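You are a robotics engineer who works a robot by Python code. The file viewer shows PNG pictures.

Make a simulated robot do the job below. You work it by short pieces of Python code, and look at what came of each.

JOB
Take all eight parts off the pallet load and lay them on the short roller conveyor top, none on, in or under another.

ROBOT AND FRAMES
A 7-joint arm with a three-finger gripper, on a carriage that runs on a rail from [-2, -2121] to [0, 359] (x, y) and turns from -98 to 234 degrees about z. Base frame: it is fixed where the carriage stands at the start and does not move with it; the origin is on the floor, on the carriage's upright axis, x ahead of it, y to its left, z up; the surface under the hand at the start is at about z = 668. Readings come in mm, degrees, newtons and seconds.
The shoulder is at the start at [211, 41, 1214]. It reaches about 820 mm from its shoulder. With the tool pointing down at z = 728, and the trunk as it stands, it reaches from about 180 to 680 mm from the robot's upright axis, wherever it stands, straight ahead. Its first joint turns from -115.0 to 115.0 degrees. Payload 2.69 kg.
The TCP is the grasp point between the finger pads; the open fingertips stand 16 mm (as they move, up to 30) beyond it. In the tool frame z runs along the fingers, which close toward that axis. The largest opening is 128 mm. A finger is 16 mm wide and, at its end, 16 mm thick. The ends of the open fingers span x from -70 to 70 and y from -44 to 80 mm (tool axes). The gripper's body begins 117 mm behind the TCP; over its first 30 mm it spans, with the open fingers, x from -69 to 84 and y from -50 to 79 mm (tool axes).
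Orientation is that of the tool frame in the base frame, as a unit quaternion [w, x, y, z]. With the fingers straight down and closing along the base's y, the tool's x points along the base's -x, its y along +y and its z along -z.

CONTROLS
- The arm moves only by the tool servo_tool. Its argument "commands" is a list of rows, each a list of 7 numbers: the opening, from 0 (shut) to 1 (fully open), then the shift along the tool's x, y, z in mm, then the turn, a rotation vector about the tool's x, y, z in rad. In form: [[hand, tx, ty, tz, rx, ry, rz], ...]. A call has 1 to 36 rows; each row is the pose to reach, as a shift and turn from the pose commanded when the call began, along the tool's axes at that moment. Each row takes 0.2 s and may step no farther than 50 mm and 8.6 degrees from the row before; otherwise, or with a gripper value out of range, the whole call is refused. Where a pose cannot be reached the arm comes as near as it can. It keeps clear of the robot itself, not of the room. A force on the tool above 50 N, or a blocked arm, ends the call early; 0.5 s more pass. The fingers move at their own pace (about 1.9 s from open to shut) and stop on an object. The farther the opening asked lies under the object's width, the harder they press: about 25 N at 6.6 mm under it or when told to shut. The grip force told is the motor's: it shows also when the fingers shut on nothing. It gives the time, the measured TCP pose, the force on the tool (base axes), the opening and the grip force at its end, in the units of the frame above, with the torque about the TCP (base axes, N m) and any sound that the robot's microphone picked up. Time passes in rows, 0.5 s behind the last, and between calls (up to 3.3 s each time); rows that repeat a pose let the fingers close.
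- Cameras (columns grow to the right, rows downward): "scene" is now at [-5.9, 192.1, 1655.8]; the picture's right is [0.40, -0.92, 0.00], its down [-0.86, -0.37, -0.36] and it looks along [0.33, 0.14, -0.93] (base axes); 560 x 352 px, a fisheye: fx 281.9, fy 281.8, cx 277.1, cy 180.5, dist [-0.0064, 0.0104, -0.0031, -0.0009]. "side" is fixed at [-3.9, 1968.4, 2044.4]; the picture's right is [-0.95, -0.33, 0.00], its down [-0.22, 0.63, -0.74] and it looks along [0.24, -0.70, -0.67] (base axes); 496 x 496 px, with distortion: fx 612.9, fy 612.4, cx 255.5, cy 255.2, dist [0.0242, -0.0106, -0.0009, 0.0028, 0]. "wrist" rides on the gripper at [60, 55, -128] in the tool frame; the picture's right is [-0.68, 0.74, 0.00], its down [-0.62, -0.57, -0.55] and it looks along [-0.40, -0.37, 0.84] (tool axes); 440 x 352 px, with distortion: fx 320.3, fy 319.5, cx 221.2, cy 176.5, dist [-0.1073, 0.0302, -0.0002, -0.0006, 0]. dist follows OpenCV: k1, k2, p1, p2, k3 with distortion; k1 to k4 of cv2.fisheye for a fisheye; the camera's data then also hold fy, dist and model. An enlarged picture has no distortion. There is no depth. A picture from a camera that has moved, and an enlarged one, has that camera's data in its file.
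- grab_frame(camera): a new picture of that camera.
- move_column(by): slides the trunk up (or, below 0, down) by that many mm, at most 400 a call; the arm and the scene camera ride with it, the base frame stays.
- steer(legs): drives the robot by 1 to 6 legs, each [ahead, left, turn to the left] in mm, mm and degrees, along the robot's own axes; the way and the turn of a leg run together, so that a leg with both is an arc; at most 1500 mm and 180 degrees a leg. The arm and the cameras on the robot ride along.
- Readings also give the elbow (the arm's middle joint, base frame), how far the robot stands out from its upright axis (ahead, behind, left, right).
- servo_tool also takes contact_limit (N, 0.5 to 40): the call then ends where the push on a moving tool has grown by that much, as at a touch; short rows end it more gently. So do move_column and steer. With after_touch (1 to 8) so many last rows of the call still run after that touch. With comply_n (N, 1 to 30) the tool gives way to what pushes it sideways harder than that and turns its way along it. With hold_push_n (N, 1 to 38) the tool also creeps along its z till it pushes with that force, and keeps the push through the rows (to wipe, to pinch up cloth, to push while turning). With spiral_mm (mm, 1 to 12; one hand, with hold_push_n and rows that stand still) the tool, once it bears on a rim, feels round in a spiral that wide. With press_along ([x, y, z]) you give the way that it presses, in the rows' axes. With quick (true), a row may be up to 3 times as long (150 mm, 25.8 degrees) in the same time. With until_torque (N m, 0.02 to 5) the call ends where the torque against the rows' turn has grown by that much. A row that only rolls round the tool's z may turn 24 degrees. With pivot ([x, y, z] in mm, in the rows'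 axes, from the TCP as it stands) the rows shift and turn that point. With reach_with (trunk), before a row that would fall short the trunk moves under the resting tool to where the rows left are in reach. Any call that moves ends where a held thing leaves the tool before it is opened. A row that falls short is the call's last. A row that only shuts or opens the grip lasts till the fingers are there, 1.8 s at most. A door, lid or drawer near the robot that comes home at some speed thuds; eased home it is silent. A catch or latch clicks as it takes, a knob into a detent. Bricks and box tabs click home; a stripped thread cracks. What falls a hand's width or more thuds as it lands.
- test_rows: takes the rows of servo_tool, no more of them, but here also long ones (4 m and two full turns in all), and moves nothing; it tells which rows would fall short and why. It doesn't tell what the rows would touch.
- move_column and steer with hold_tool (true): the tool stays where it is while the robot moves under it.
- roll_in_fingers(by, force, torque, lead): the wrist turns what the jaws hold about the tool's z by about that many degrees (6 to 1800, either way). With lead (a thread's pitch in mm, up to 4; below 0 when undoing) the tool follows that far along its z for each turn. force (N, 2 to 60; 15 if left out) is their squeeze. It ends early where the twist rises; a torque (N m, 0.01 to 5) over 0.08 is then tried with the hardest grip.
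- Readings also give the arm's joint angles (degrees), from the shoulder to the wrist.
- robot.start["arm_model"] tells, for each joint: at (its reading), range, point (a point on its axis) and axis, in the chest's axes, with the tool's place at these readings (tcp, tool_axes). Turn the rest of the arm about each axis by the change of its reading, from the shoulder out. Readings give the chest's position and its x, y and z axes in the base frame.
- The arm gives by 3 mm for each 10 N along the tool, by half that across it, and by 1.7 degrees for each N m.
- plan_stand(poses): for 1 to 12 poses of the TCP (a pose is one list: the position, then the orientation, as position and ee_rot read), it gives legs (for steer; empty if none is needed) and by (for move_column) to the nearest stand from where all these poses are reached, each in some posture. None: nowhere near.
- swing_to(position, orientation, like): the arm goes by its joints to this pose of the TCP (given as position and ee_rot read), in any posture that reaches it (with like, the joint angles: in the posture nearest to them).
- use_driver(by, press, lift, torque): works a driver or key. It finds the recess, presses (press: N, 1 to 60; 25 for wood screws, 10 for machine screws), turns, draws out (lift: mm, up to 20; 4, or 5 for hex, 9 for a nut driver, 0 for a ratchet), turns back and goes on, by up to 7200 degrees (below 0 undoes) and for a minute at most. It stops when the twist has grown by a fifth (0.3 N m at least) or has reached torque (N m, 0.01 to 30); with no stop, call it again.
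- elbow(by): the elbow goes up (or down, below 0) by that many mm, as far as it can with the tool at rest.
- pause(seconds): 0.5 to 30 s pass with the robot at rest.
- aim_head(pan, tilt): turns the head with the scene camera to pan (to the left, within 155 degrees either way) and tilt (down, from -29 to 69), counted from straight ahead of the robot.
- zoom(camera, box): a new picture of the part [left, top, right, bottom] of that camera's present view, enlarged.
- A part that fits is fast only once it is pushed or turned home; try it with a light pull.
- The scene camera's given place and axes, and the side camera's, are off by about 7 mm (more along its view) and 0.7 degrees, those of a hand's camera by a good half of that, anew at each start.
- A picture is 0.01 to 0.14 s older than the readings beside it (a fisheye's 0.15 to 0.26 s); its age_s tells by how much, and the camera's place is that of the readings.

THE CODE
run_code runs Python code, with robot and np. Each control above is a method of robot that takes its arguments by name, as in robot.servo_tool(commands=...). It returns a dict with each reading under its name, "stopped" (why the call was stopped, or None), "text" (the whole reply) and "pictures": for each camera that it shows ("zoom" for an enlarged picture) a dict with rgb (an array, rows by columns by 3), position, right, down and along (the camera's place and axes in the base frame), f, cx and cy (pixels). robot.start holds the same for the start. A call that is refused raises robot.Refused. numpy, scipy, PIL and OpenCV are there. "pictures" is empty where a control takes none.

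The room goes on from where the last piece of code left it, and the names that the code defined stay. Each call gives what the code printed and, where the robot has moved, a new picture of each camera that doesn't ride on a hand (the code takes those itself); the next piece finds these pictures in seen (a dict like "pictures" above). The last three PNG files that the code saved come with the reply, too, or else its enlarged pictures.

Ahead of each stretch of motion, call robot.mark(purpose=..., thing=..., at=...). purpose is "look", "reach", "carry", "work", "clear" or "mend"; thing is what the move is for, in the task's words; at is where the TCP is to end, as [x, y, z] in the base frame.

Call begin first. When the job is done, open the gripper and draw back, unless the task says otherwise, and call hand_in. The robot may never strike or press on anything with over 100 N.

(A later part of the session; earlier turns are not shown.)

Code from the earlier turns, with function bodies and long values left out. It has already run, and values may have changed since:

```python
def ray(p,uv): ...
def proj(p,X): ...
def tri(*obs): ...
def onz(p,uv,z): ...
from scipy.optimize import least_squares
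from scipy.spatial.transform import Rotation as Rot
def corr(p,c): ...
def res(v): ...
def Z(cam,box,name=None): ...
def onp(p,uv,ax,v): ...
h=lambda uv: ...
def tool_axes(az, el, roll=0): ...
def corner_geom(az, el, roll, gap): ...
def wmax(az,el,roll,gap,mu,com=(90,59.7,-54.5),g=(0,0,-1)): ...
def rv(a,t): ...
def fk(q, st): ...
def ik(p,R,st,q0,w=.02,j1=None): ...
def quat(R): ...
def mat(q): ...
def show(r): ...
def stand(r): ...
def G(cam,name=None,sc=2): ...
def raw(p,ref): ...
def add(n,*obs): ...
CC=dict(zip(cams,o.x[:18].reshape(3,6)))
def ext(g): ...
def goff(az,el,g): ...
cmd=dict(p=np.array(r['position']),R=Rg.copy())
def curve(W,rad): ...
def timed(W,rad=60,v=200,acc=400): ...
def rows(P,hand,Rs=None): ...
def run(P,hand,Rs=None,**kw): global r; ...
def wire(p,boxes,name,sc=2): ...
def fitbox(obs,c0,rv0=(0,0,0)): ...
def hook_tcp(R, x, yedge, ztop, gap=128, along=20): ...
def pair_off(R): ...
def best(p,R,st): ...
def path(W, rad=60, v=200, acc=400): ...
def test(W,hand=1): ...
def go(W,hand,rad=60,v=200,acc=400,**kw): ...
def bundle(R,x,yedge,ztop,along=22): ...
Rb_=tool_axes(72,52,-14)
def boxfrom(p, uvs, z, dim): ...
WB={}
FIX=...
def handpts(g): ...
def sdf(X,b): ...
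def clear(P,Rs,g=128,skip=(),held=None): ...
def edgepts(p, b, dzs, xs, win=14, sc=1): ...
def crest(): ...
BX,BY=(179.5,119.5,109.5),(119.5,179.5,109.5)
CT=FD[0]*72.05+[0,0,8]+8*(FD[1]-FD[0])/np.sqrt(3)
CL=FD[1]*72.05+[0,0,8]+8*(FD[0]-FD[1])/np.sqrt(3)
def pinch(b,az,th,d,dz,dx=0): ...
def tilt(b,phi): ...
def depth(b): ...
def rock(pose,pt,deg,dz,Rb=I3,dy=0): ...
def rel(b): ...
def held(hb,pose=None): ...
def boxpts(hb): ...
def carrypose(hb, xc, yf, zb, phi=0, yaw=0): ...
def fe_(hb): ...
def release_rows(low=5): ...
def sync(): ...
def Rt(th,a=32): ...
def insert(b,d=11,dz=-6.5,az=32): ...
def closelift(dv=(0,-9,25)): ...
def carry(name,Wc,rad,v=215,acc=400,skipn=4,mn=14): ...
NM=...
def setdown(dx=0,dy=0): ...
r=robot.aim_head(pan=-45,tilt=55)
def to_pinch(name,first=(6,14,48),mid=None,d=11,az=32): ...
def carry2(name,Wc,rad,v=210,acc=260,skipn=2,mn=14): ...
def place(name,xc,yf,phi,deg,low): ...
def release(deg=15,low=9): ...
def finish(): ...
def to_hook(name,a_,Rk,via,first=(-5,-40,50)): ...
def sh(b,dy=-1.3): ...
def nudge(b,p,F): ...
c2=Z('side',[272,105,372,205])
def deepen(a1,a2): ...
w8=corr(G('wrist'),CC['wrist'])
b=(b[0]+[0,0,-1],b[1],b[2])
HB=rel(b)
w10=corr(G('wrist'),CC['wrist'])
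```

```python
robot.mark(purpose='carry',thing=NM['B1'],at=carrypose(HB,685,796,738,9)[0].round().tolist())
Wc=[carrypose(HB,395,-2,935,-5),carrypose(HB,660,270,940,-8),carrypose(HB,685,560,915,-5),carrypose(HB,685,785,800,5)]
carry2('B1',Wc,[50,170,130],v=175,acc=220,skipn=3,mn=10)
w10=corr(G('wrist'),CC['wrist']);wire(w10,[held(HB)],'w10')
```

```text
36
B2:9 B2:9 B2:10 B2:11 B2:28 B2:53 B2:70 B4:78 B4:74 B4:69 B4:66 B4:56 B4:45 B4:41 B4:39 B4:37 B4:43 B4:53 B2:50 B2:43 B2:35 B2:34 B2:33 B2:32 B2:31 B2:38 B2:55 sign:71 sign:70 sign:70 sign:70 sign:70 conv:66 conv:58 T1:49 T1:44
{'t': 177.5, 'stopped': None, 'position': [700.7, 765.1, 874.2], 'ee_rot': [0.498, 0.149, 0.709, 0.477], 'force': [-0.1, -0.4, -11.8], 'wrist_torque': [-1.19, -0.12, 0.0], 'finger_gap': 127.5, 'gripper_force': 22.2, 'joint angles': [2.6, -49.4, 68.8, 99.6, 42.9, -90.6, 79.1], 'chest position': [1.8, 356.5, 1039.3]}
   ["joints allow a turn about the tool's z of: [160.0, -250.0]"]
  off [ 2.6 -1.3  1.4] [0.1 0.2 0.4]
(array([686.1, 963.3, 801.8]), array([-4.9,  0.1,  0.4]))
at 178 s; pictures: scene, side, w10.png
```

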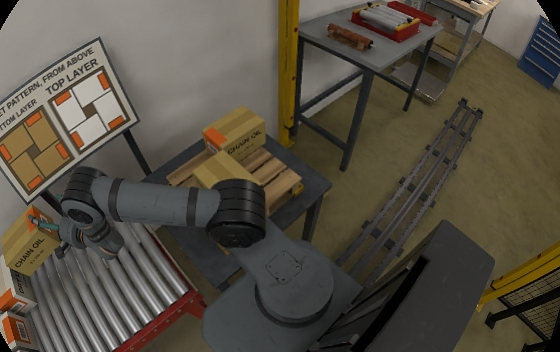

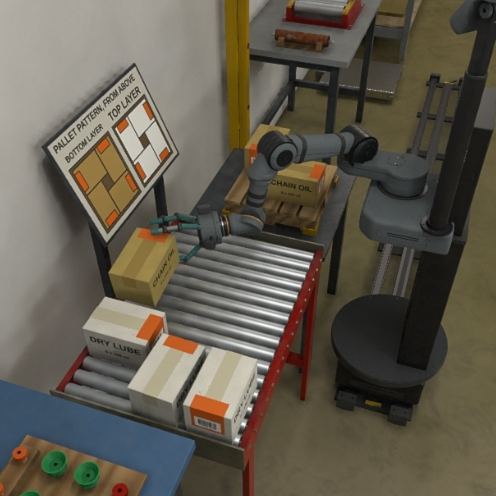

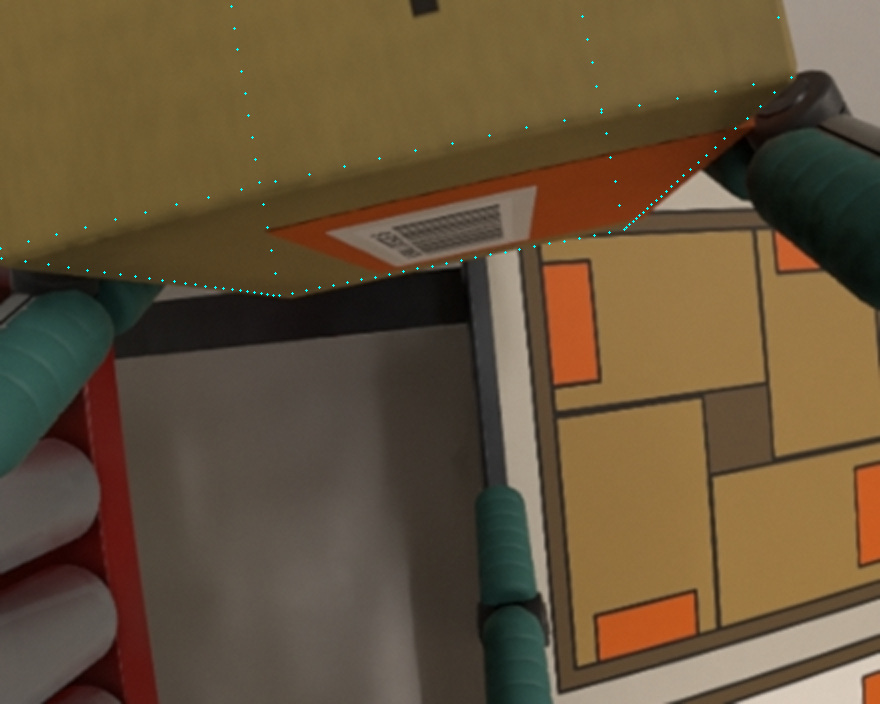

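```python
place('B1',683,795,9.4,18.5,12)
if abs(r['wrist_torque'][0])>.8: finish()
c1=Z('side',[70,200,250,380],'c1')
c2=Z('side',[225,105,355,235]);wire(c2,[WB['B4'],WB['B2']],'c2')
```

```text
T1:43 T1:39 conv:28 conv:16 conv:11
{'t': 179.1, 'stopped': None, 'position': [694.7, 783.7, 835.9], 'ee_rot': [0.507, 0.134, 0.726, 0.445], 'force': [0.4, 0.5, -11.4], 'wrist_torque': [-1.19, -0.1, 0.02], 'finger_gap': 127.5, 'gripper_force': 22.3, 'joint angles': [-1.4, -47.2, 73.9, 94.9, 45.0, -88.3, 74.0], 'chest position': [1.7, 356.7, 1039.3]}
   ["joints allow a turn about the tool's z of: [160.0, -250.0]"]
  off [-1.4  1.2 -0.9] [-0.   0.1 -0.4]
[682.9 975.7 748. ]
{'t': 180.7, 'stopped': "stopped in row 5: the force on the tool changed by as much as was asked; the commanded pose now lies on the row's line, as far along as the tool got", 'position': [695.6, 782.2, 824.0], 'ee_rot': [0.507, 0.137, 0.722, 0.45], 'force': [-0.4, 0.4, -8.4], 'wrist_torque': [-0.69, -0.24, 0.01], 'finger_gap': 127.5, 'gripper_force': 21.5, 'joint angles': [-1.3, -47.2, 77.0, 92.5, 45.3, -89.9, 75.5], 'chest position': [1.5, 356.4, 1039.3]}
   ["joints allow a turn about the tool's z of: [160.0, -250.0]", "stopped in row 5: the force on the tool changed by as much as was asked; the commanded pose now lies on the row's line, as far along as the tool got"]
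(array([684.1, 975.4, 738.7]), array([-8.6,  0. , -0.5]))
crests [683.8 825.2 872.3] [683.8 808.3 764.8]
{'t': 184.1, 'stopped': None, 'position': [695.1, 769.0, 826.0], 'ee_rot': [0.522, 0.049, 0.788, 0.322], 'force': [0.0, -1.0, -0.8], 'wrist_torque': [0.01, 0.01, -0.02], 'finger_gap': 128.2, 'gripper_force': 0.0, 'joint angles': [-5.0, -42.7, 67.4, 100.9, 43.1, -76.5, 52.4], 'chest position': [0.3, 355.8, 1038.9]}
   ["joints allow a turn about the tool's z of: [210.0, -230.0]"]
  off [-0.5 -0.1 -2.1] [-0.9  0.1  0.1]
crests [683.3 825.6 857.3] [683.2 773.9 761.5]
at 184 s; pictures: scene, side, c1.png, c2.png
```

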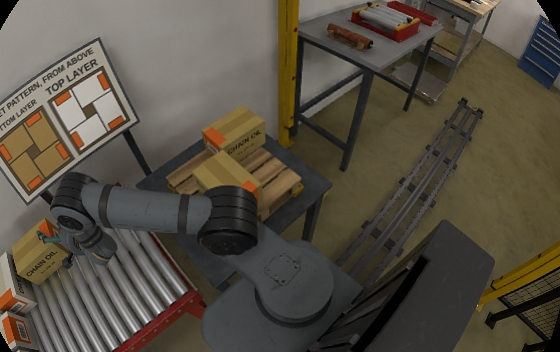

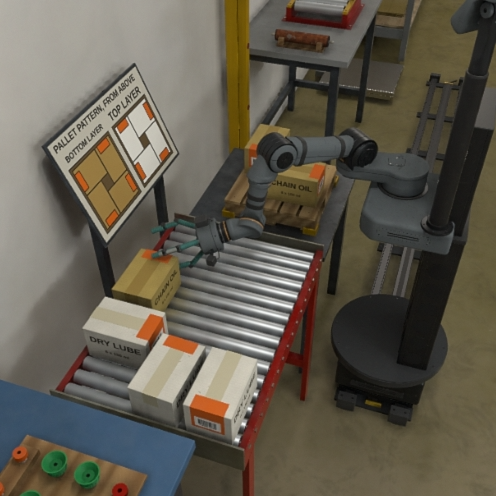

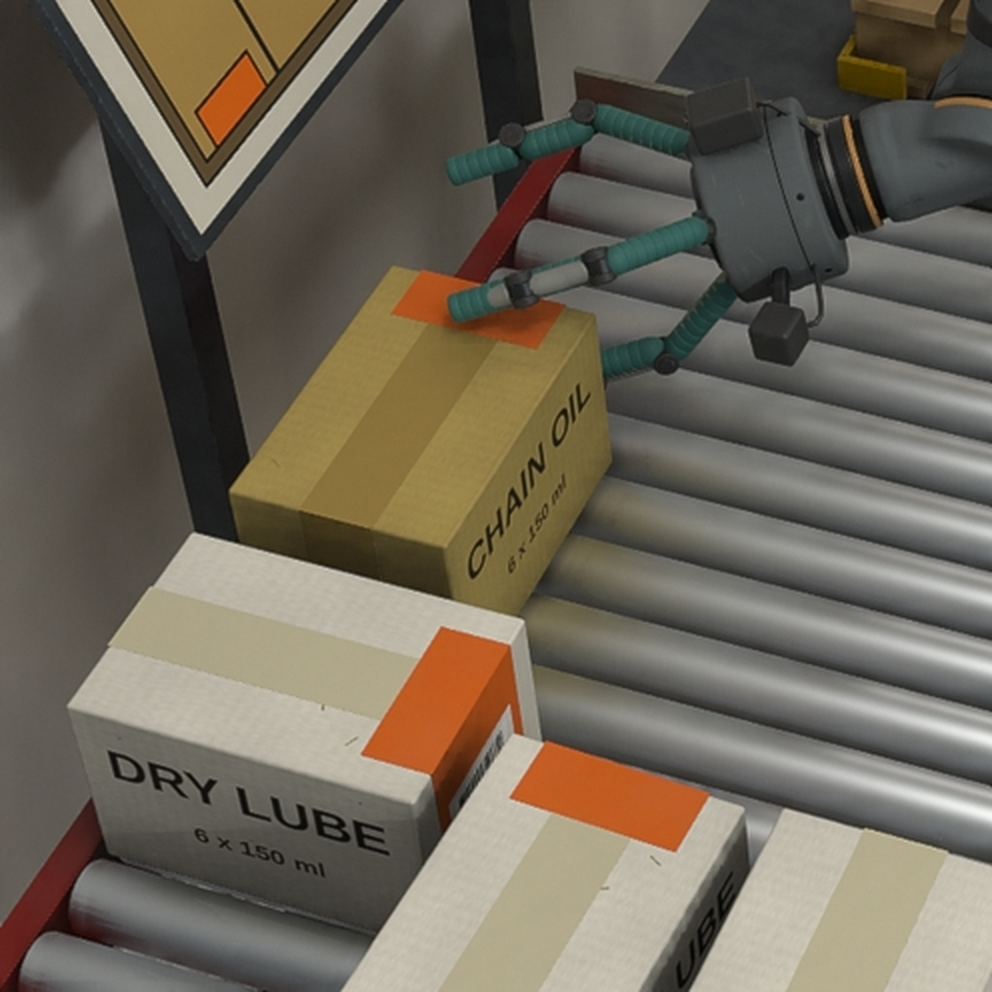

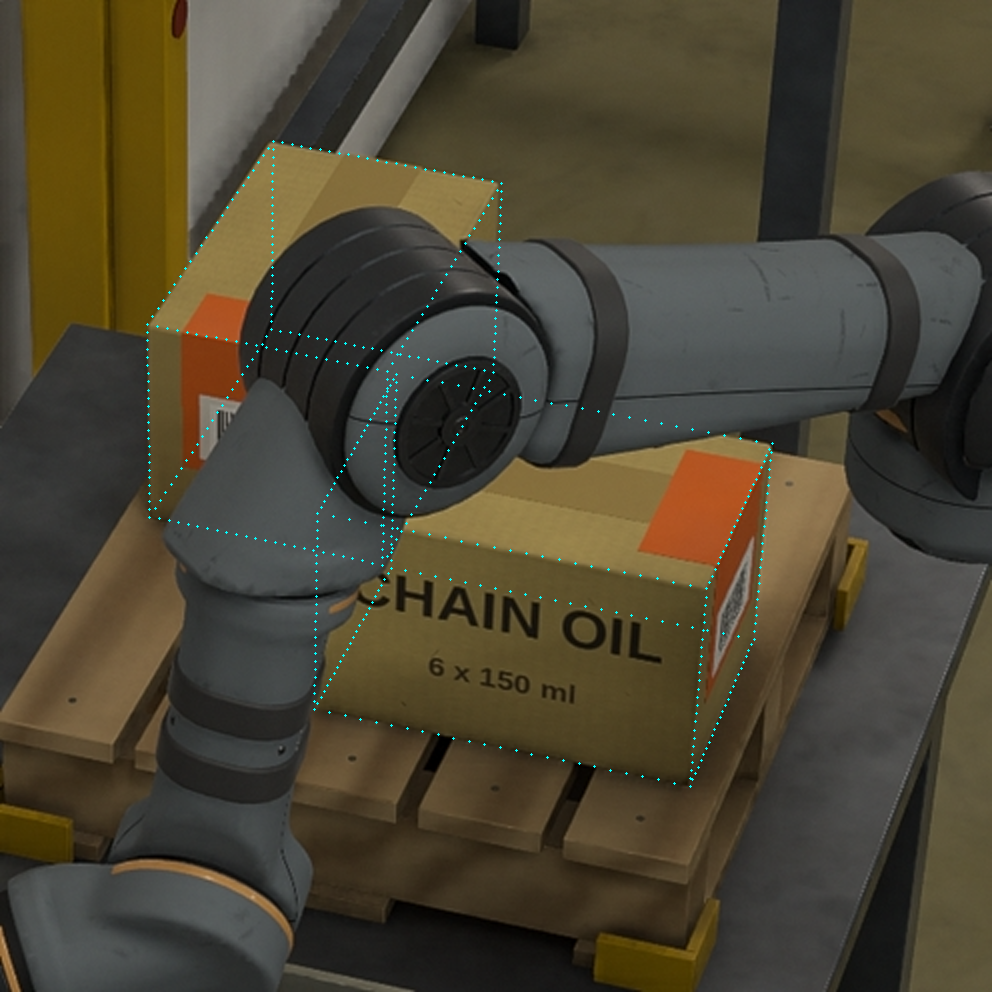

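```python
WB['B1']=boxfrom(c1,{'++':(230,490),'-+':(444,548),'--':(595,316),'+-':(391,266)},847.5,BY)
sync();b=WB['B4']
Wp=[(cmd['p']+[-8,-35,45],cmd['R']),(np.array([670,520,955]),Rt(30)),(np.array([625,150,962]),Rt(30)),pinch(b,32,30,10,130,6),pinch(b,32,13,12,4,6)]
print(test(Wp+[pinch(b,32,-.3,12,-7,6)]))
P,Rs=path(Wp,rad=[30,120,100,60],v=235,acc=450);print(len(P));m=clear(P,Rs);assert m[3:-4].min()>14
robot.mark(purpose='reach',thing=NM['B4'],at=pinch(b,32,0,12,0)[0].round().tolist())
go(Wp,1,rad=[30,120,100,60],v=235,acc=450);crest()
w8=corr(G('wrist'),CC['wrist']);wire(w8,[b],'w8')
```

```text
[626.3 800.2 847.5] yaw -0.4 res 1.1
every row is in reach
25
conv:12 conv:33 conv:57 conv:74 sign:89 sign:93 sign:97 sign:101 sign:106 B2:90 B2:68 B2:63 B4:53 B4:31 B4:27 B4:26 B4:24 B4:21 B4:22 B4:27 B4:29 B4:21 B4:12 B4:7 B4:4
{'t': 189.8, 'stopped': None, 'position': [596.6, -23.9, 808.8], 'ee_rot': [0.511, 0.122, 0.738, 0.423], 'force': [0.0, 0.3, -0.8], 'wrist_torque': [0.04, -0.05, 0.0], 'finger_gap': 128.2, 'gripper_force': 0.0, 'joint angles': [71.1, -13.6, 87.2, 59.7, -60.8, -99.4, 112.8], 'chest position': [0.1, 355.4, 1039.6]}
   ["joints allow a turn about the tool's z of: [60.0, -310.0]"]
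  off [-0.7  1.3 -0. ] [ 0.1  0.1 -0.1]
crests [585.2  22.4 854. ] [584.7  -1.9 748. ]
at 190 s; pictures: scene, side, w8.png
```

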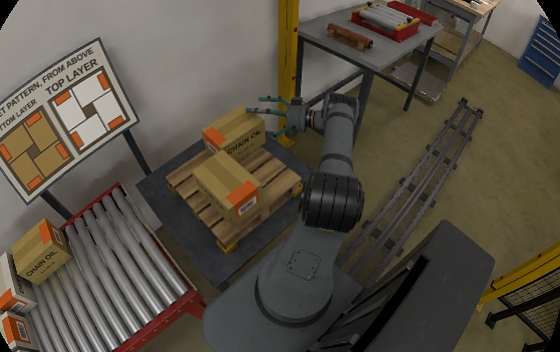

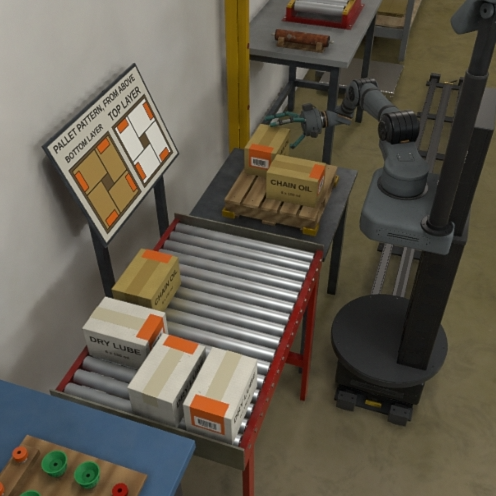

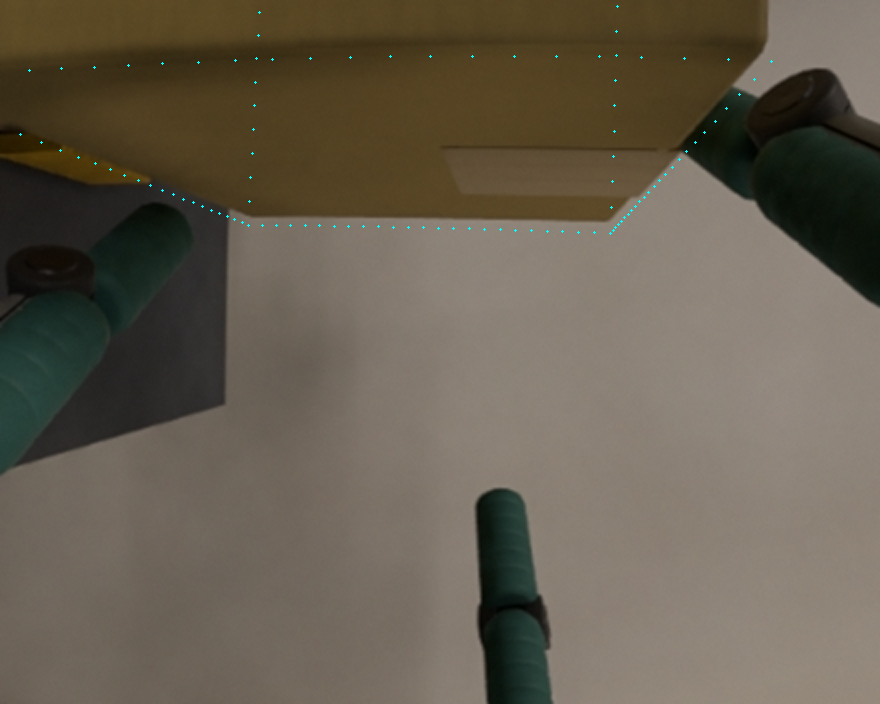

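```python
b=WB['B4']=(b[0]+[0,1.8,0],b[1],rv([0,0,1],np.radians(-.3)))
sync()
W=[pinch(b,32,th,9,z_,6) for th,z_ in [(13,2),(12,-4),(10.5,-7),(8,-7),(5.5,-7),(3,-7),(0,-6)]]
P0=W[-1];W+=[rock(P0,CL,0,6,dy=-1.5),rock(P0,CL,.5,8,dy=-5),rock(P0,CL,2,8,dy=-5)]
W+=[rock(W[-1],CT,0,-4.5),rock(W[-1],CT,-1,-7.5),rock(W[-1],CT,-2.3,-7.5)]
run([p for p,_ in W],1,[R for _,R in W]);crest()
b=WB['B4']=(b[0]+[0,-5,-.7],b[1],b[2]);depth(b)
w8=corr(G('wrist'),CC['wrist']);wire(w8,[b],'w8')
```

```text
{'t': 192.7, 'stopped': None, 'position': [597.3, -15.6, 794.2], 'ee_rot': [0.494, 0.173, 0.682, 0.51], 'force': [0.7, 1.5, 11.9], 'wrist_torque': [0.34, 0.09, -0.06], 'finger_gap': 128.2, 'gripper_force': 0.3, 'joint angles': [67.7, -9.5, 99.8, 43.1, -53.8, -109.5, 132.5], 'chest position': [-0.8, 357.3, 1038.6]}
   ["joints allow a turn about the tool's z of: [40.0, -320.0]"]
  off [-0.5 -0.7  4.3] [ 0.1 -0.4 -0. ]
crests [584.8  18.9 848.8] [585.5  19.6 740. ]
depths [68.9 12.  -0.5] [  69.6   12.8 -109.3]
at 193 s; pictures: scene, side, w8.png
```

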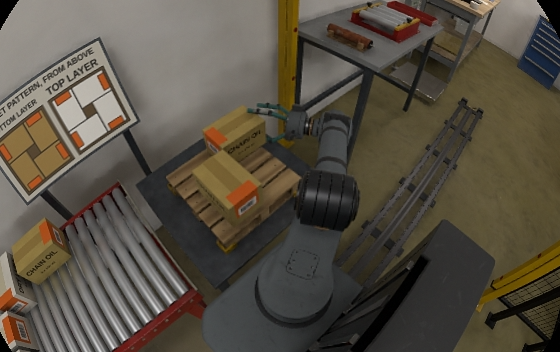

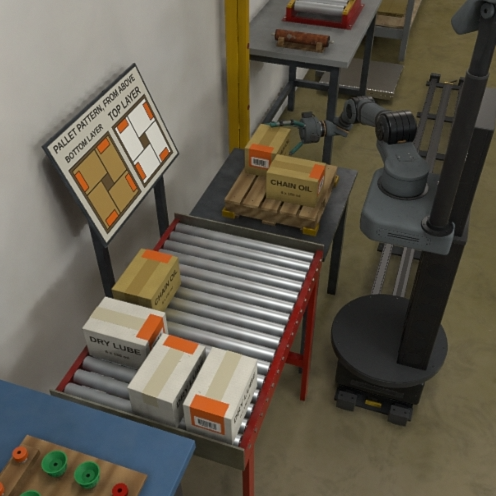

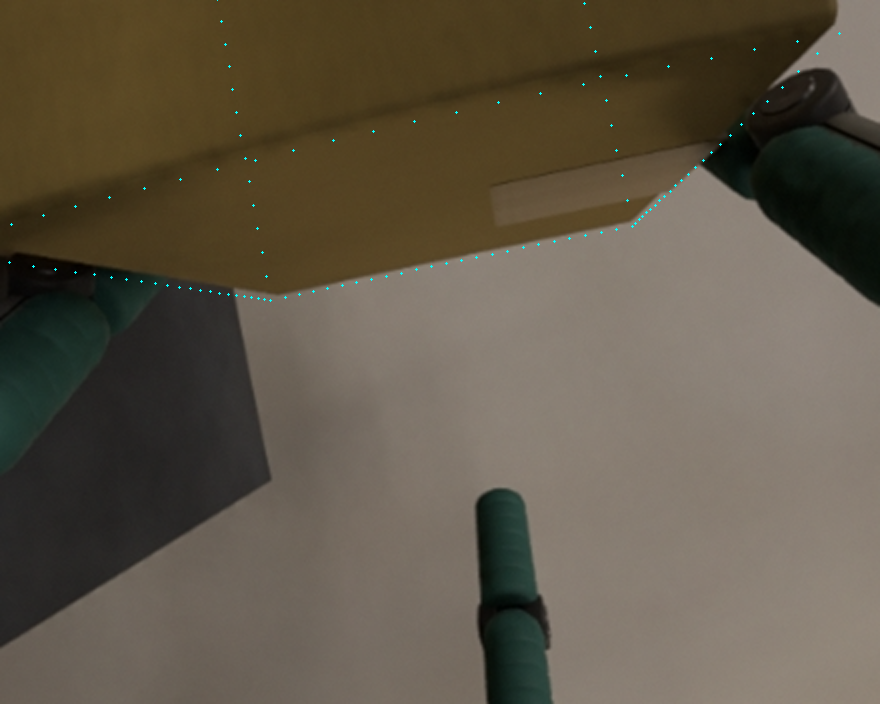

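```python
b=(b[0]+[0,1,0],b[1],b[2]);HB=rel(b)
robot.mark(purpose='carry',thing=NM['B4'],at=carrypose(HB,543,796,738,9)[0].round().tolist())
closelift((5,-5,25));print(fe_(HB))
w10=corr(G('wrist'),CC['wrist']);wire(w10,[held(HB)],'w10')
```

```text
{'t': 195.1, 'stopped': None, 'position': [603.3, -22.6, 813.9], 'ee_rot': [0.493, 0.172, 0.686, 0.507], 'force': [-1.1, -0.4, -10.6], 'wrist_torque': [-1.07, -0.17, 0.06], 'finger_gap': 127.6, 'gripper_force': 24.8, 'joint angles': [68.3, -10.4, 94.8, 48.2, -54.3, -108.6, 131.7], 'chest position': [0.9, 356.9, 1038.7]}
   ["joints allow a turn about the tool's z of: [40.0, -320.0]"]
  off [ 0.5 -2.7 -1. ] [-0.4 -0.1  0. ]
(array([582.1, 179.9, 757.8]), array([-0.5,  0.3, -0.3]))
at 195 s; pictures: scene, side, w10.png
```

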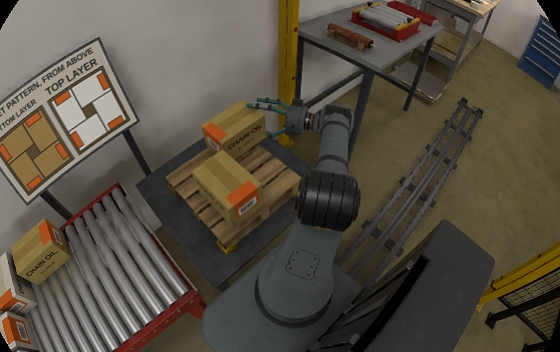

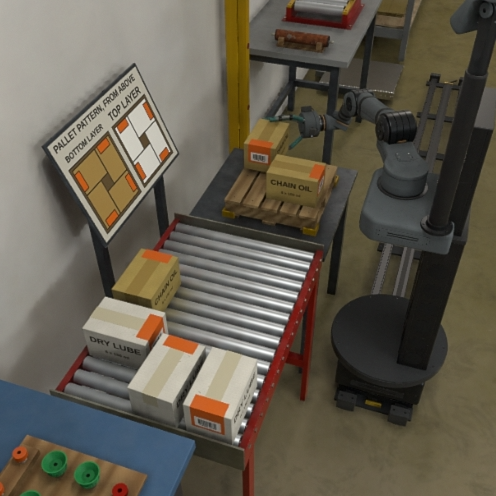

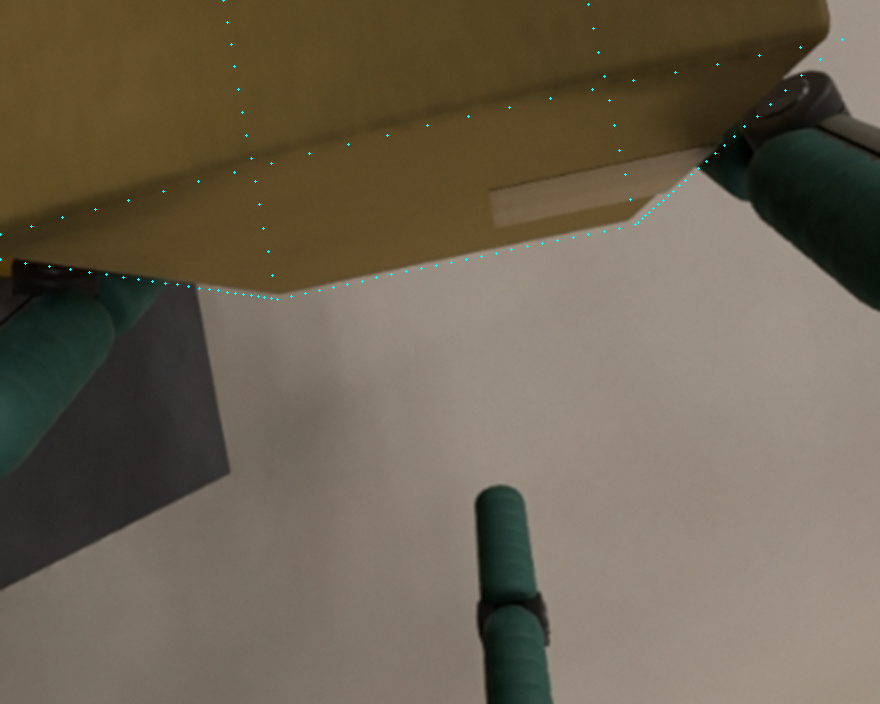

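```python
Wc=[carrypose(HB,605,20,925,-6),carrypose(HB,660,280,940,-8),carrypose(HB,645,560,925,-6),carrypose(HB,540,790,872,2)]
carry2('B4',Wc,[90,150,160],v=165,acc=200,skipn=2,mn=10)
w10=corr(G('wrist'),CC['wrist']);wire(w10,[held(HB)],'w10')
```

```text
34
B2:11 B2:12 B2:14 B2:18 B2:25 B2:43 B2:60 B2:73 B2:81 B2:85 B2:87 B2:80 B2:77 B2:68 B2:57 B2:48 B2:37 B2:32 B2:31 B2:31 B2:31 B2:31 B2:39 B2:55 B1:74 B1:62 B1:55 B1:49 B1:43 B1:38 B1:34 B1:35 B1:36 B1:37
{'t': 202.4, 'stopped': None, 'position': [560.4, 767.6, 931.5], 'ee_rot': [0.495, 0.16, 0.692, 0.501], 'force': [-1.2, 0.1, -11.3], 'wrist_torque': [-1.19, -0.3, -0.03], 'finger_gap': 127.6, 'gripper_force': 24.5, 'joint angles': [-2.6, -63.7, 43.6, 132.8, 67.6, -104.9, 89.5], 'chest position': [0.7, 357.3, 980.2]}
   ["joints allow a turn about the tool's z of: [120.0, -290.0]"]
  off [-1.4 -1.  -1.9] [-0.  -0.1  0.3]
(array([537.5, 968.3, 869.9]), array([-2. , -0.1,  0.3]))
at 202 s; pictures: scene, side, w10.png
```

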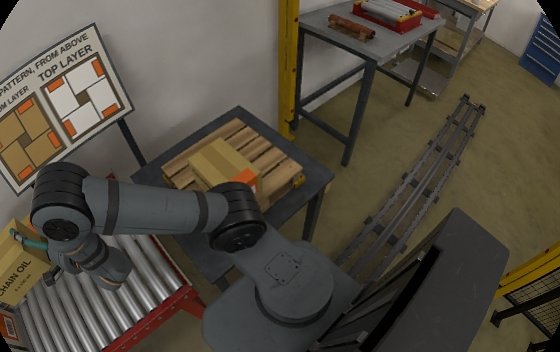

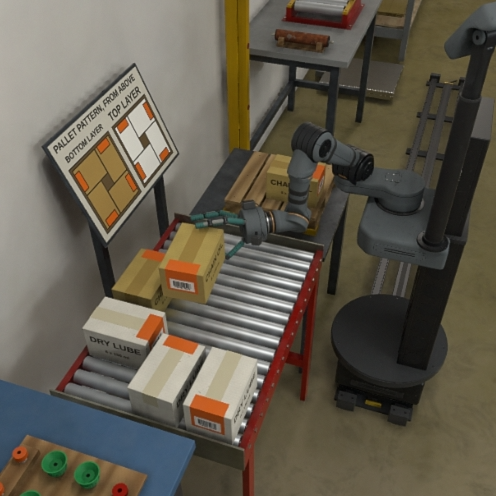

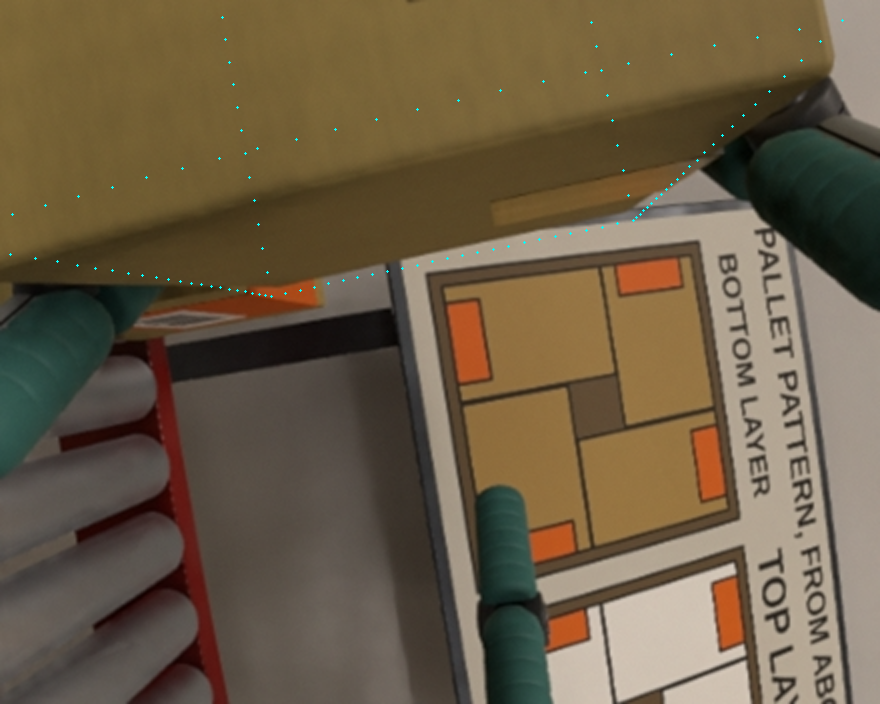

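```python
c1=Z('side',[130,200,260,330]);wire(c1,[held(HB)],'c1')
```

```text
at 202 s; pictures: c1.png
```

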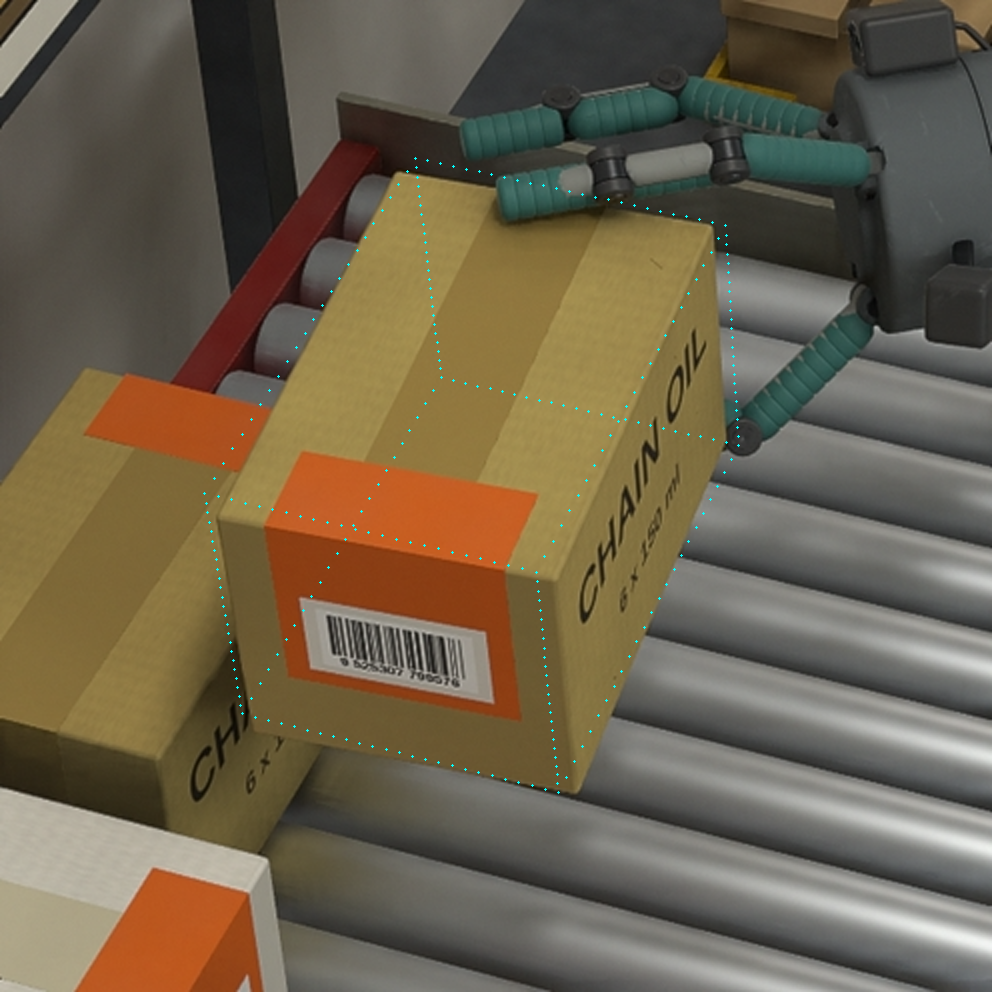

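```python
hb=held(HB)
obs=[(c1,(119.5,0,0),(396,171)),(c1,(0,0,0),(713,225)),(c1,(119.5,179.5,0),(216,516)),(c1,(0,179.5,0),(559,581)),(c1,(0,179.5,-109.5),(578,795)),(c1,(119.5,179.5,-109.5),(254,729))]
c5,R5=fitbox(obs,hb[0])
yaw=np.degrees(Rot.from_matrix(R5@hb[2].T).as_rotvec())[2];print(yaw)
Q=rv(hb[2][:,2],np.radians(yaw));pv=hb[0]+hb[2]@[60,5,0]
HB=rel((pv+Q@(hb[0]-pv),hb[1],Q@hb[2]))
wire(w10,[held(HB)],'w10')
place('B4',540,795,9.4,18.5,12)
if abs(r['wrist_torque'][0])>.8: finish()
c1=Z('side',[100,220,280,400],'c1')
```

```text
fit [486.7 784.8 977.4] [-2.7 -0.6  4.1] 0.58
3.7947557732379615
B1:37 B1:30 B1:28 B1:27 B1:27 conv:17 conv:11
{'t': 204.9, 'stopped': None, 'position': [561.2, 781.8, 836.9], 'ee_rot': [0.525, 0.154, 0.715, 0.435], 'force': [0.3, 0.4, -10.2], 'wrist_torque': [-1.24, -0.22, -0.02], 'finger_gap': 127.6, 'gripper_force': 25.0, 'joint angles': [-6.7, -63.2, 60.3, 122.2, 76.7, -106.4, 87.4], 'chest position': [0.7, 357.3, 980.6]}
   ["joints allow a turn about the tool's z of: [140.0, -270.0]"]
  off [ 1.3 -0.1  0.9] [-0.1  0.1 -0.4]
[542.7 974.4 749.6]
{'t': 206.7, 'stopped': "stopped in row 5: the force on the tool changed by as much as was asked; the commanded pose now lies on the row's line, as far along as the tool got", 'position': [558.3, 781.9, 820.7], 'ee_rot': [0.523, 0.158, 0.711, 0.443], 'force': [1.2, 1.5, -8.7], 'wrist_torque': [-0.72, -0.27, 0.0], 'finger_gap': 126.8, 'gripper_force': 24.4, 'joint angles': [-6.0, -64.7, 64.4, 119.6, 78.5, -108.7, 90.5], 'chest position': [0.6, 357.2, 980.6]}
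   ["joints allow a turn about the tool's z of: [140.0, -280.0]", "stopped in row 5: the force on the tool changed by as much as was asked; the commanded pose now lies on the row's line, as far along as the tool got"]
(array([539.2, 976.2, 737.2]), array([-8.4,  0.1, -0.3]))
crests [548.2 824.7 869.6] [548.8 809.6 761.8]
{'t': 210.1, 'stopped': None, 'position': [558.2, 769.0, 824.9], 'ee_rot': [0.542, 0.069, 0.776, 0.316], 'force': [-0.5, 0.2, 0.1], 'wrist_torque': [-0.03, 0.0, -0.02], 'finger_gap': 128.0, 'gripper_force': 0.2, 'joint angles': [-12.1, -56.7, 54.5, 128.0, 72.6, -95.1, 65.8], 'chest position': [-0.5, 356.4, 981.2]}
   ["joints allow a turn about the tool's z of: [160.0, -250.0]"]
  off [-0.1  0.4  0.1] [-0.9  0.1 -0.2]
crests [548.3 825.6 856.8] [548.6 775.6 760.2]
at 210 s; pictures: scene, side, w10.png, c1.png
```

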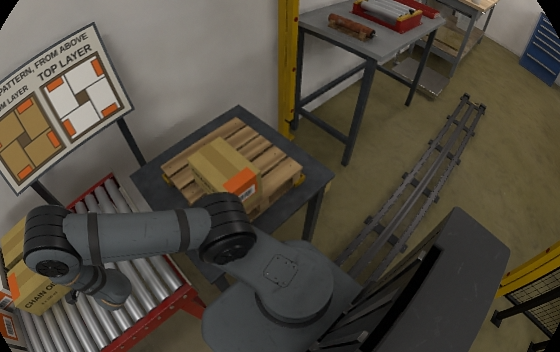

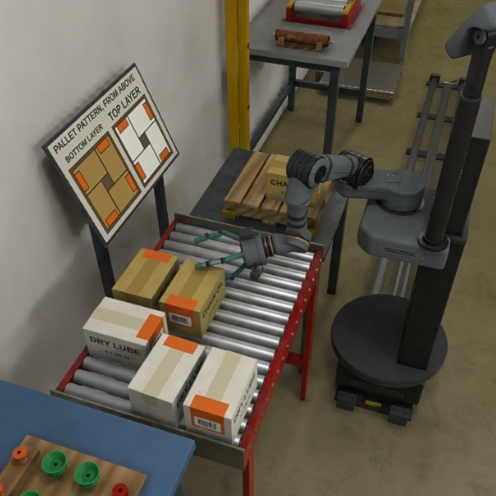

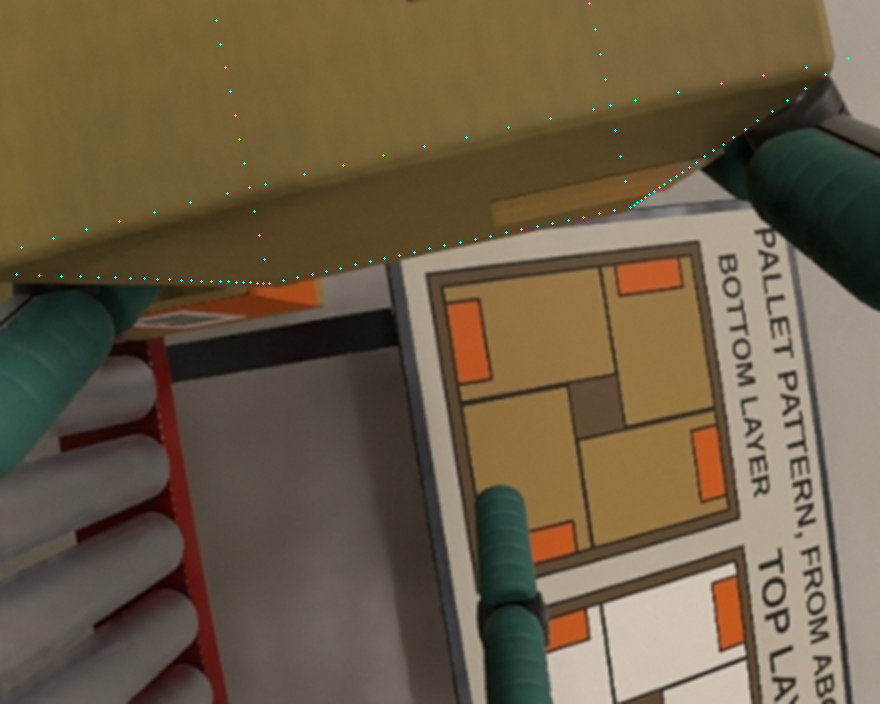

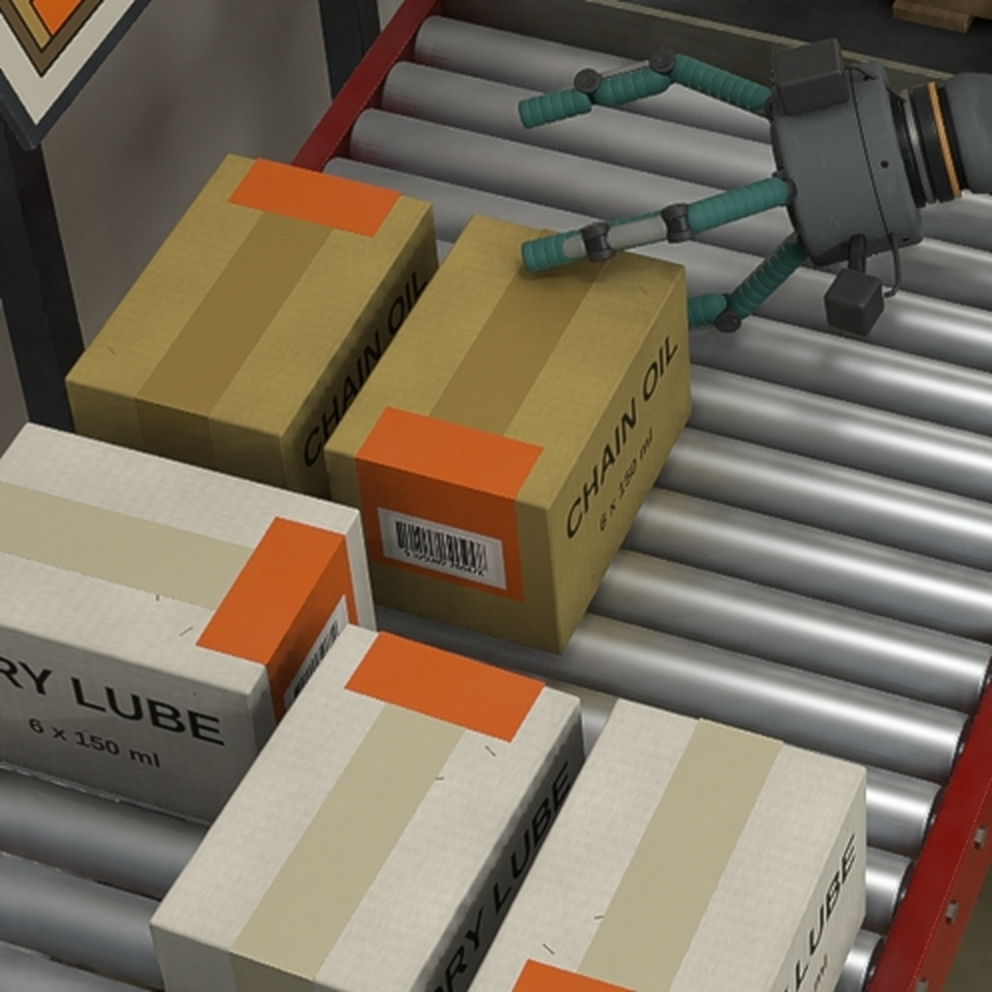

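```python
WB['B4']=boxfrom(c1,{'++':(325,447),'-+':(550,507),'--':(686,266),'+-':(475,215)},847.5,BY)
to_hook('B2',bundle(Rb_,425,311+15,850,14),Rb_,(np.array([560,540,925]),tool_axes(58,38,-22)))
robot.mark(purpose='work',thing=NM['B2']+', drawn to an overhang',at=bundle(Rb_,425,120,850,14).round().tolist())
go([(bundle(Rb_,425,185,850,14),Rb_)],0,v=80,acc=200)
c2=Z('side',[225,105,355,235]);wire(c2,[FIX['pallet']],'c2')
```

```text
[482.1 800.4 847.5] yaw -0.7 res 0.9
conv:9 conv:31 conv:51 conv:62 conv:73 conv:84 conv:94 conv:107 plate0:111 plate0:108 plate0:110 plate0:115 B2:100 B2:72 B2:38 B2:14 B2:8
{'t': 214.0, 'stopped': None, 'position': [424.6, 330.6, 865.8], 'ee_rot': [0.091, 0.032, 0.945, 0.314], 'force': [0.5, 0.0, 0.1], 'wrist_torque': [0.0, 0.02, -0.01], 'finger_gap': 2.4, 'gripper_force': 25.1, 'joint angles': [59.8, -45.7, 8.6, 137.2, -108.5, -55.0, 140.1], 'chest position': [-0.5, 356.4, 981.4]}
   ["joints allow a turn about the tool's z of: [30.0, -330.0]"]
  off [ 1.5 -0.8 -0.4] [ 0.1 -0.2  0.1]
{'t': 216.4, 'stopped': None, 'position': [422.0, 195.2, 869.0], 'ee_rot': [0.091, 0.032, 0.944, 0.316], 'force': [0.3, 6.3, 7.6], 'wrist_torque': [0.17, -0.04, 0.02], 'finger_gap': 2.4, 'gripper_force': 24.8, 'joint angles': [68.6, -31.6, 19.6, 119.2, -117.8, -73.8, 141.1], 'chest position': [0.1, 356.8, 981.6]}
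   ["joints allow a turn about the tool's z of: [30.0, -330.0]"]
  off [-1.1  4.8  2.8] [ 0.3 -0.2  0.1]
at 216 s; pictures: scene, side, c2.png
```

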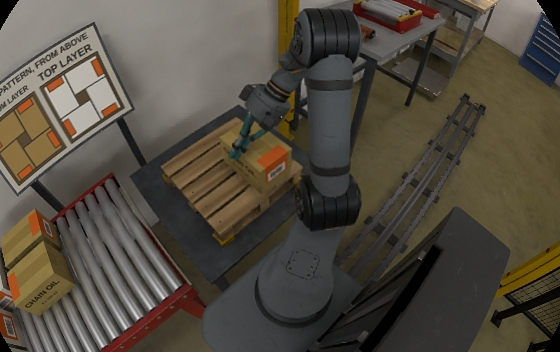

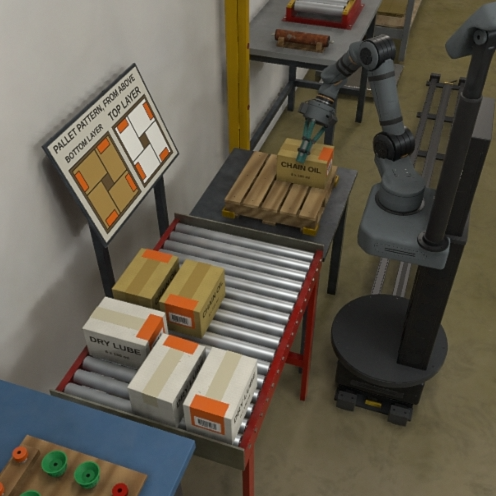

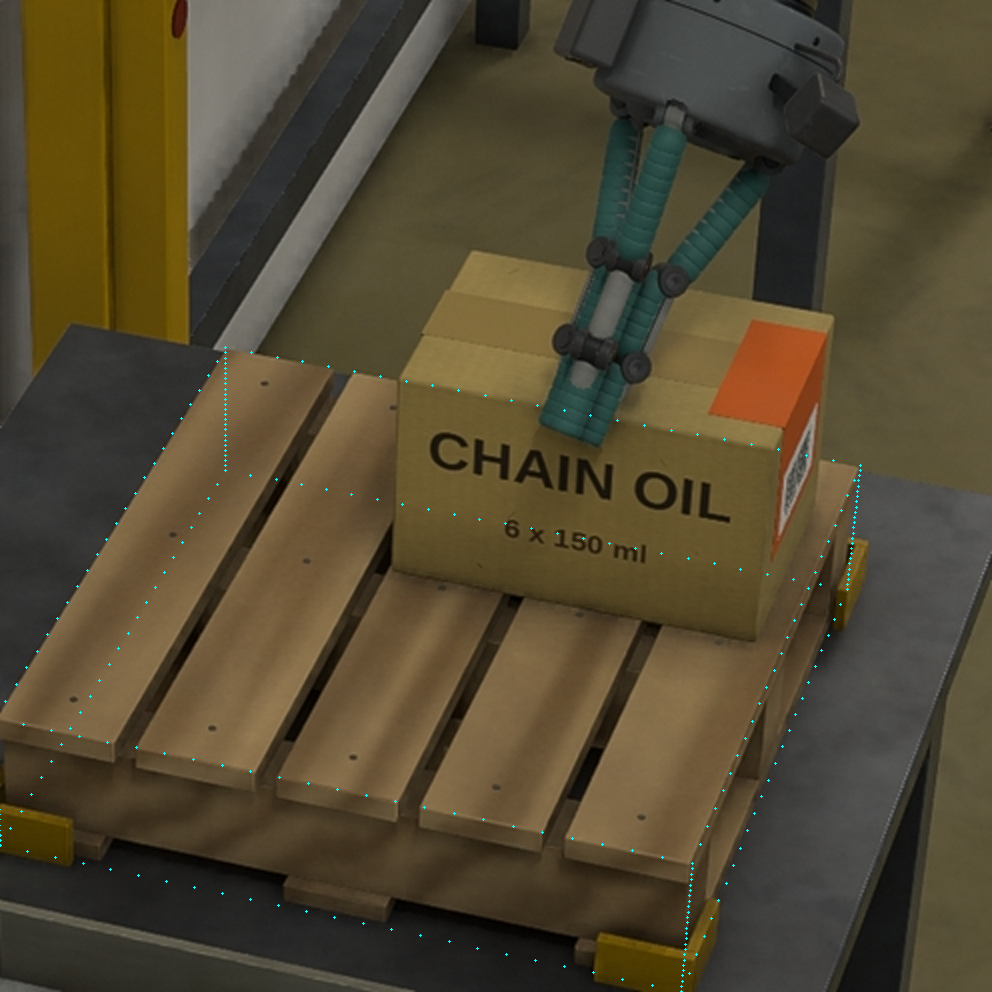

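```python
b=boxfrom(c2,{'++':(398,376),'-+':(772,447),'--':(833,317),'+-':(472,251)},850,BX)
yf=(b[0]+b[2]@[90,0,0])[1]-1;print(yf);assert 60<yf<85
go([(cmd['p']+[0,-(yf-6.5),1],Rb_)],0,v=60,acc=180)
c2=Z('side',[225,105,355,235]);wire(c2,[FIX['pallet']],'c2')
```

```text
[332.6  76.1 850. ] yaw -0.5 res 1.7
74.27529853122847
{'t': 218.4, 'stopped': None, 'position': [421.7, 125.3, 870.1], 'ee_rot': [0.091, 0.032, 0.944, 0.315], 'force': [0.1, 4.7, 4.6], 'wrist_torque': [0.08, 0.04, 0.01], 'finger_gap': 2.4, 'gripper_force': 24.8, 'joint angles': [72.4, -28.0, 27.4, 104.8, -119.5, -84.2, 145.1], 'chest position': [0.2, 356.7, 981.7]}
   ["joints allow a turn about the tool's z of: [30.0, -330.0]"]
  off [-1.4  2.7  2.9] [ 0.2 -0.2  0.1]
at 218 s; pictures: scene, side, c2.png
```

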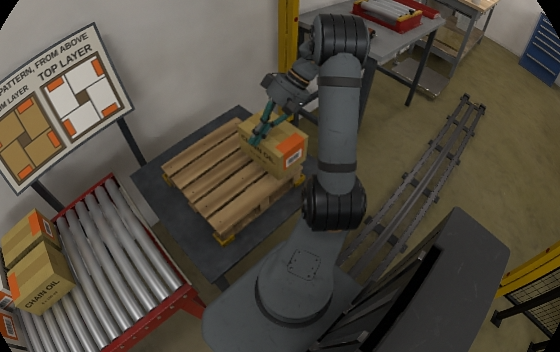

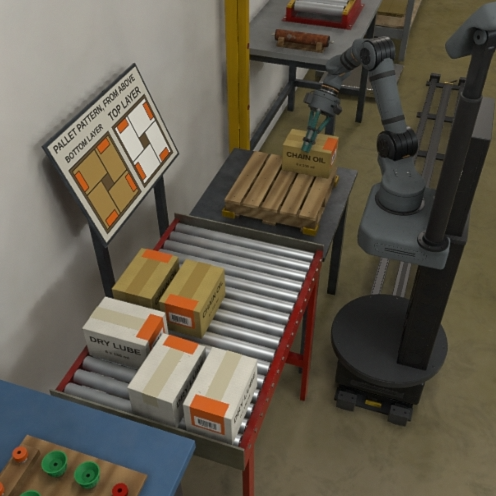

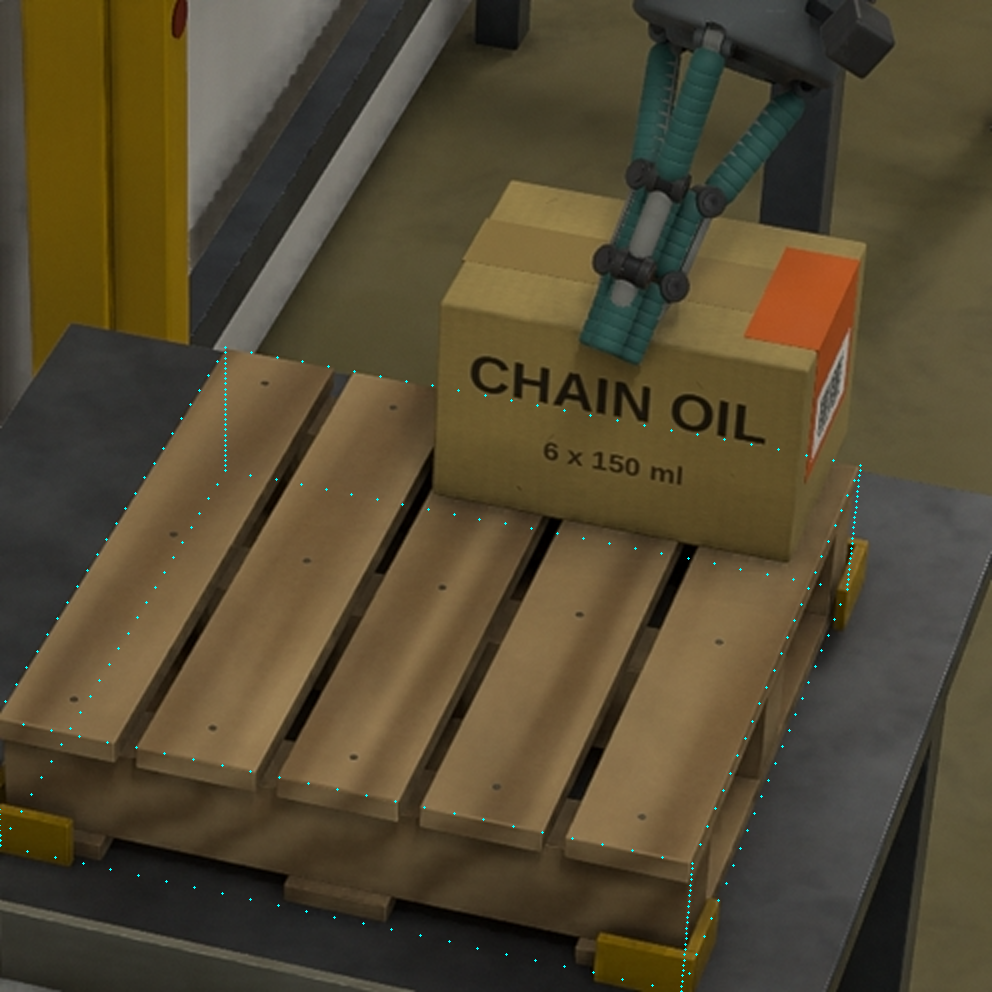

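```python
b=WB['B2']=sh(boxfrom(c2,{'++':(441,303),'-+':(808,370),'--':(865,245),'+-':(511,180)},850,BX),-1)
Wp=[(cmd['p']+[6,14,70],cmd['R']),pinch(b,35,35,25,130),pinch(b,32,13,10,4)]
P,Rs=path(Wp,rad=[45,60],v=180);m=clear(P,Rs,np.clip((np.arange(len(P))-2)*14,2,128));assert m[1:-4].min()>10
robot.mark(purpose='reach',thing=NM['B2'],at=pinch(b,32,0,10,0)[0].round().tolist())
go(Wp,lambda P:np.where(np.arange(len(P))<3,0,1.),rad=[45,60],v=180);crest()
w8=corr(G('wrist'),CC['wrist']);wire(w8,[b],'w8')
```

```text
[332.5   7.9 850. ] yaw -0.5 res 1.8
B2:2 B2:26 B2:49 B2:56 B2:53 B2:49 B2:45 B2:41 B2:37 B2:34 B2:31 B2:31 B2:29 B2:25 B2:21 B2:16 B2:12 B2:8 B2:4
{'t': 222.6, 'stopped': None, 'position': [435.9, -28.3, 809.0], 'ee_rot': [0.509, 0.12, 0.739, 0.425], 'force': [0.2, 0.0, 0.0], 'wrist_torque': [0.04, -0.05, 0.01], 'finger_gap': 127.7, 'gripper_force': 0.0, 'joint angles': [84.8, -12.3, 69.1, 91.5, -70.4, -106.3, 101.6], 'chest position': [0.6, 355.8, 981.2]}
   ["joints allow a turn about the tool's z of: [70.0, -230.0]"]
  off [-2.4  1.8  0.2] [ 0.1  0.2 -0.3]
crests [424.3  17.9 854.3] [423.7  -6.4 748.2]
at 223 s; pictures: scene, side, w8.png
```

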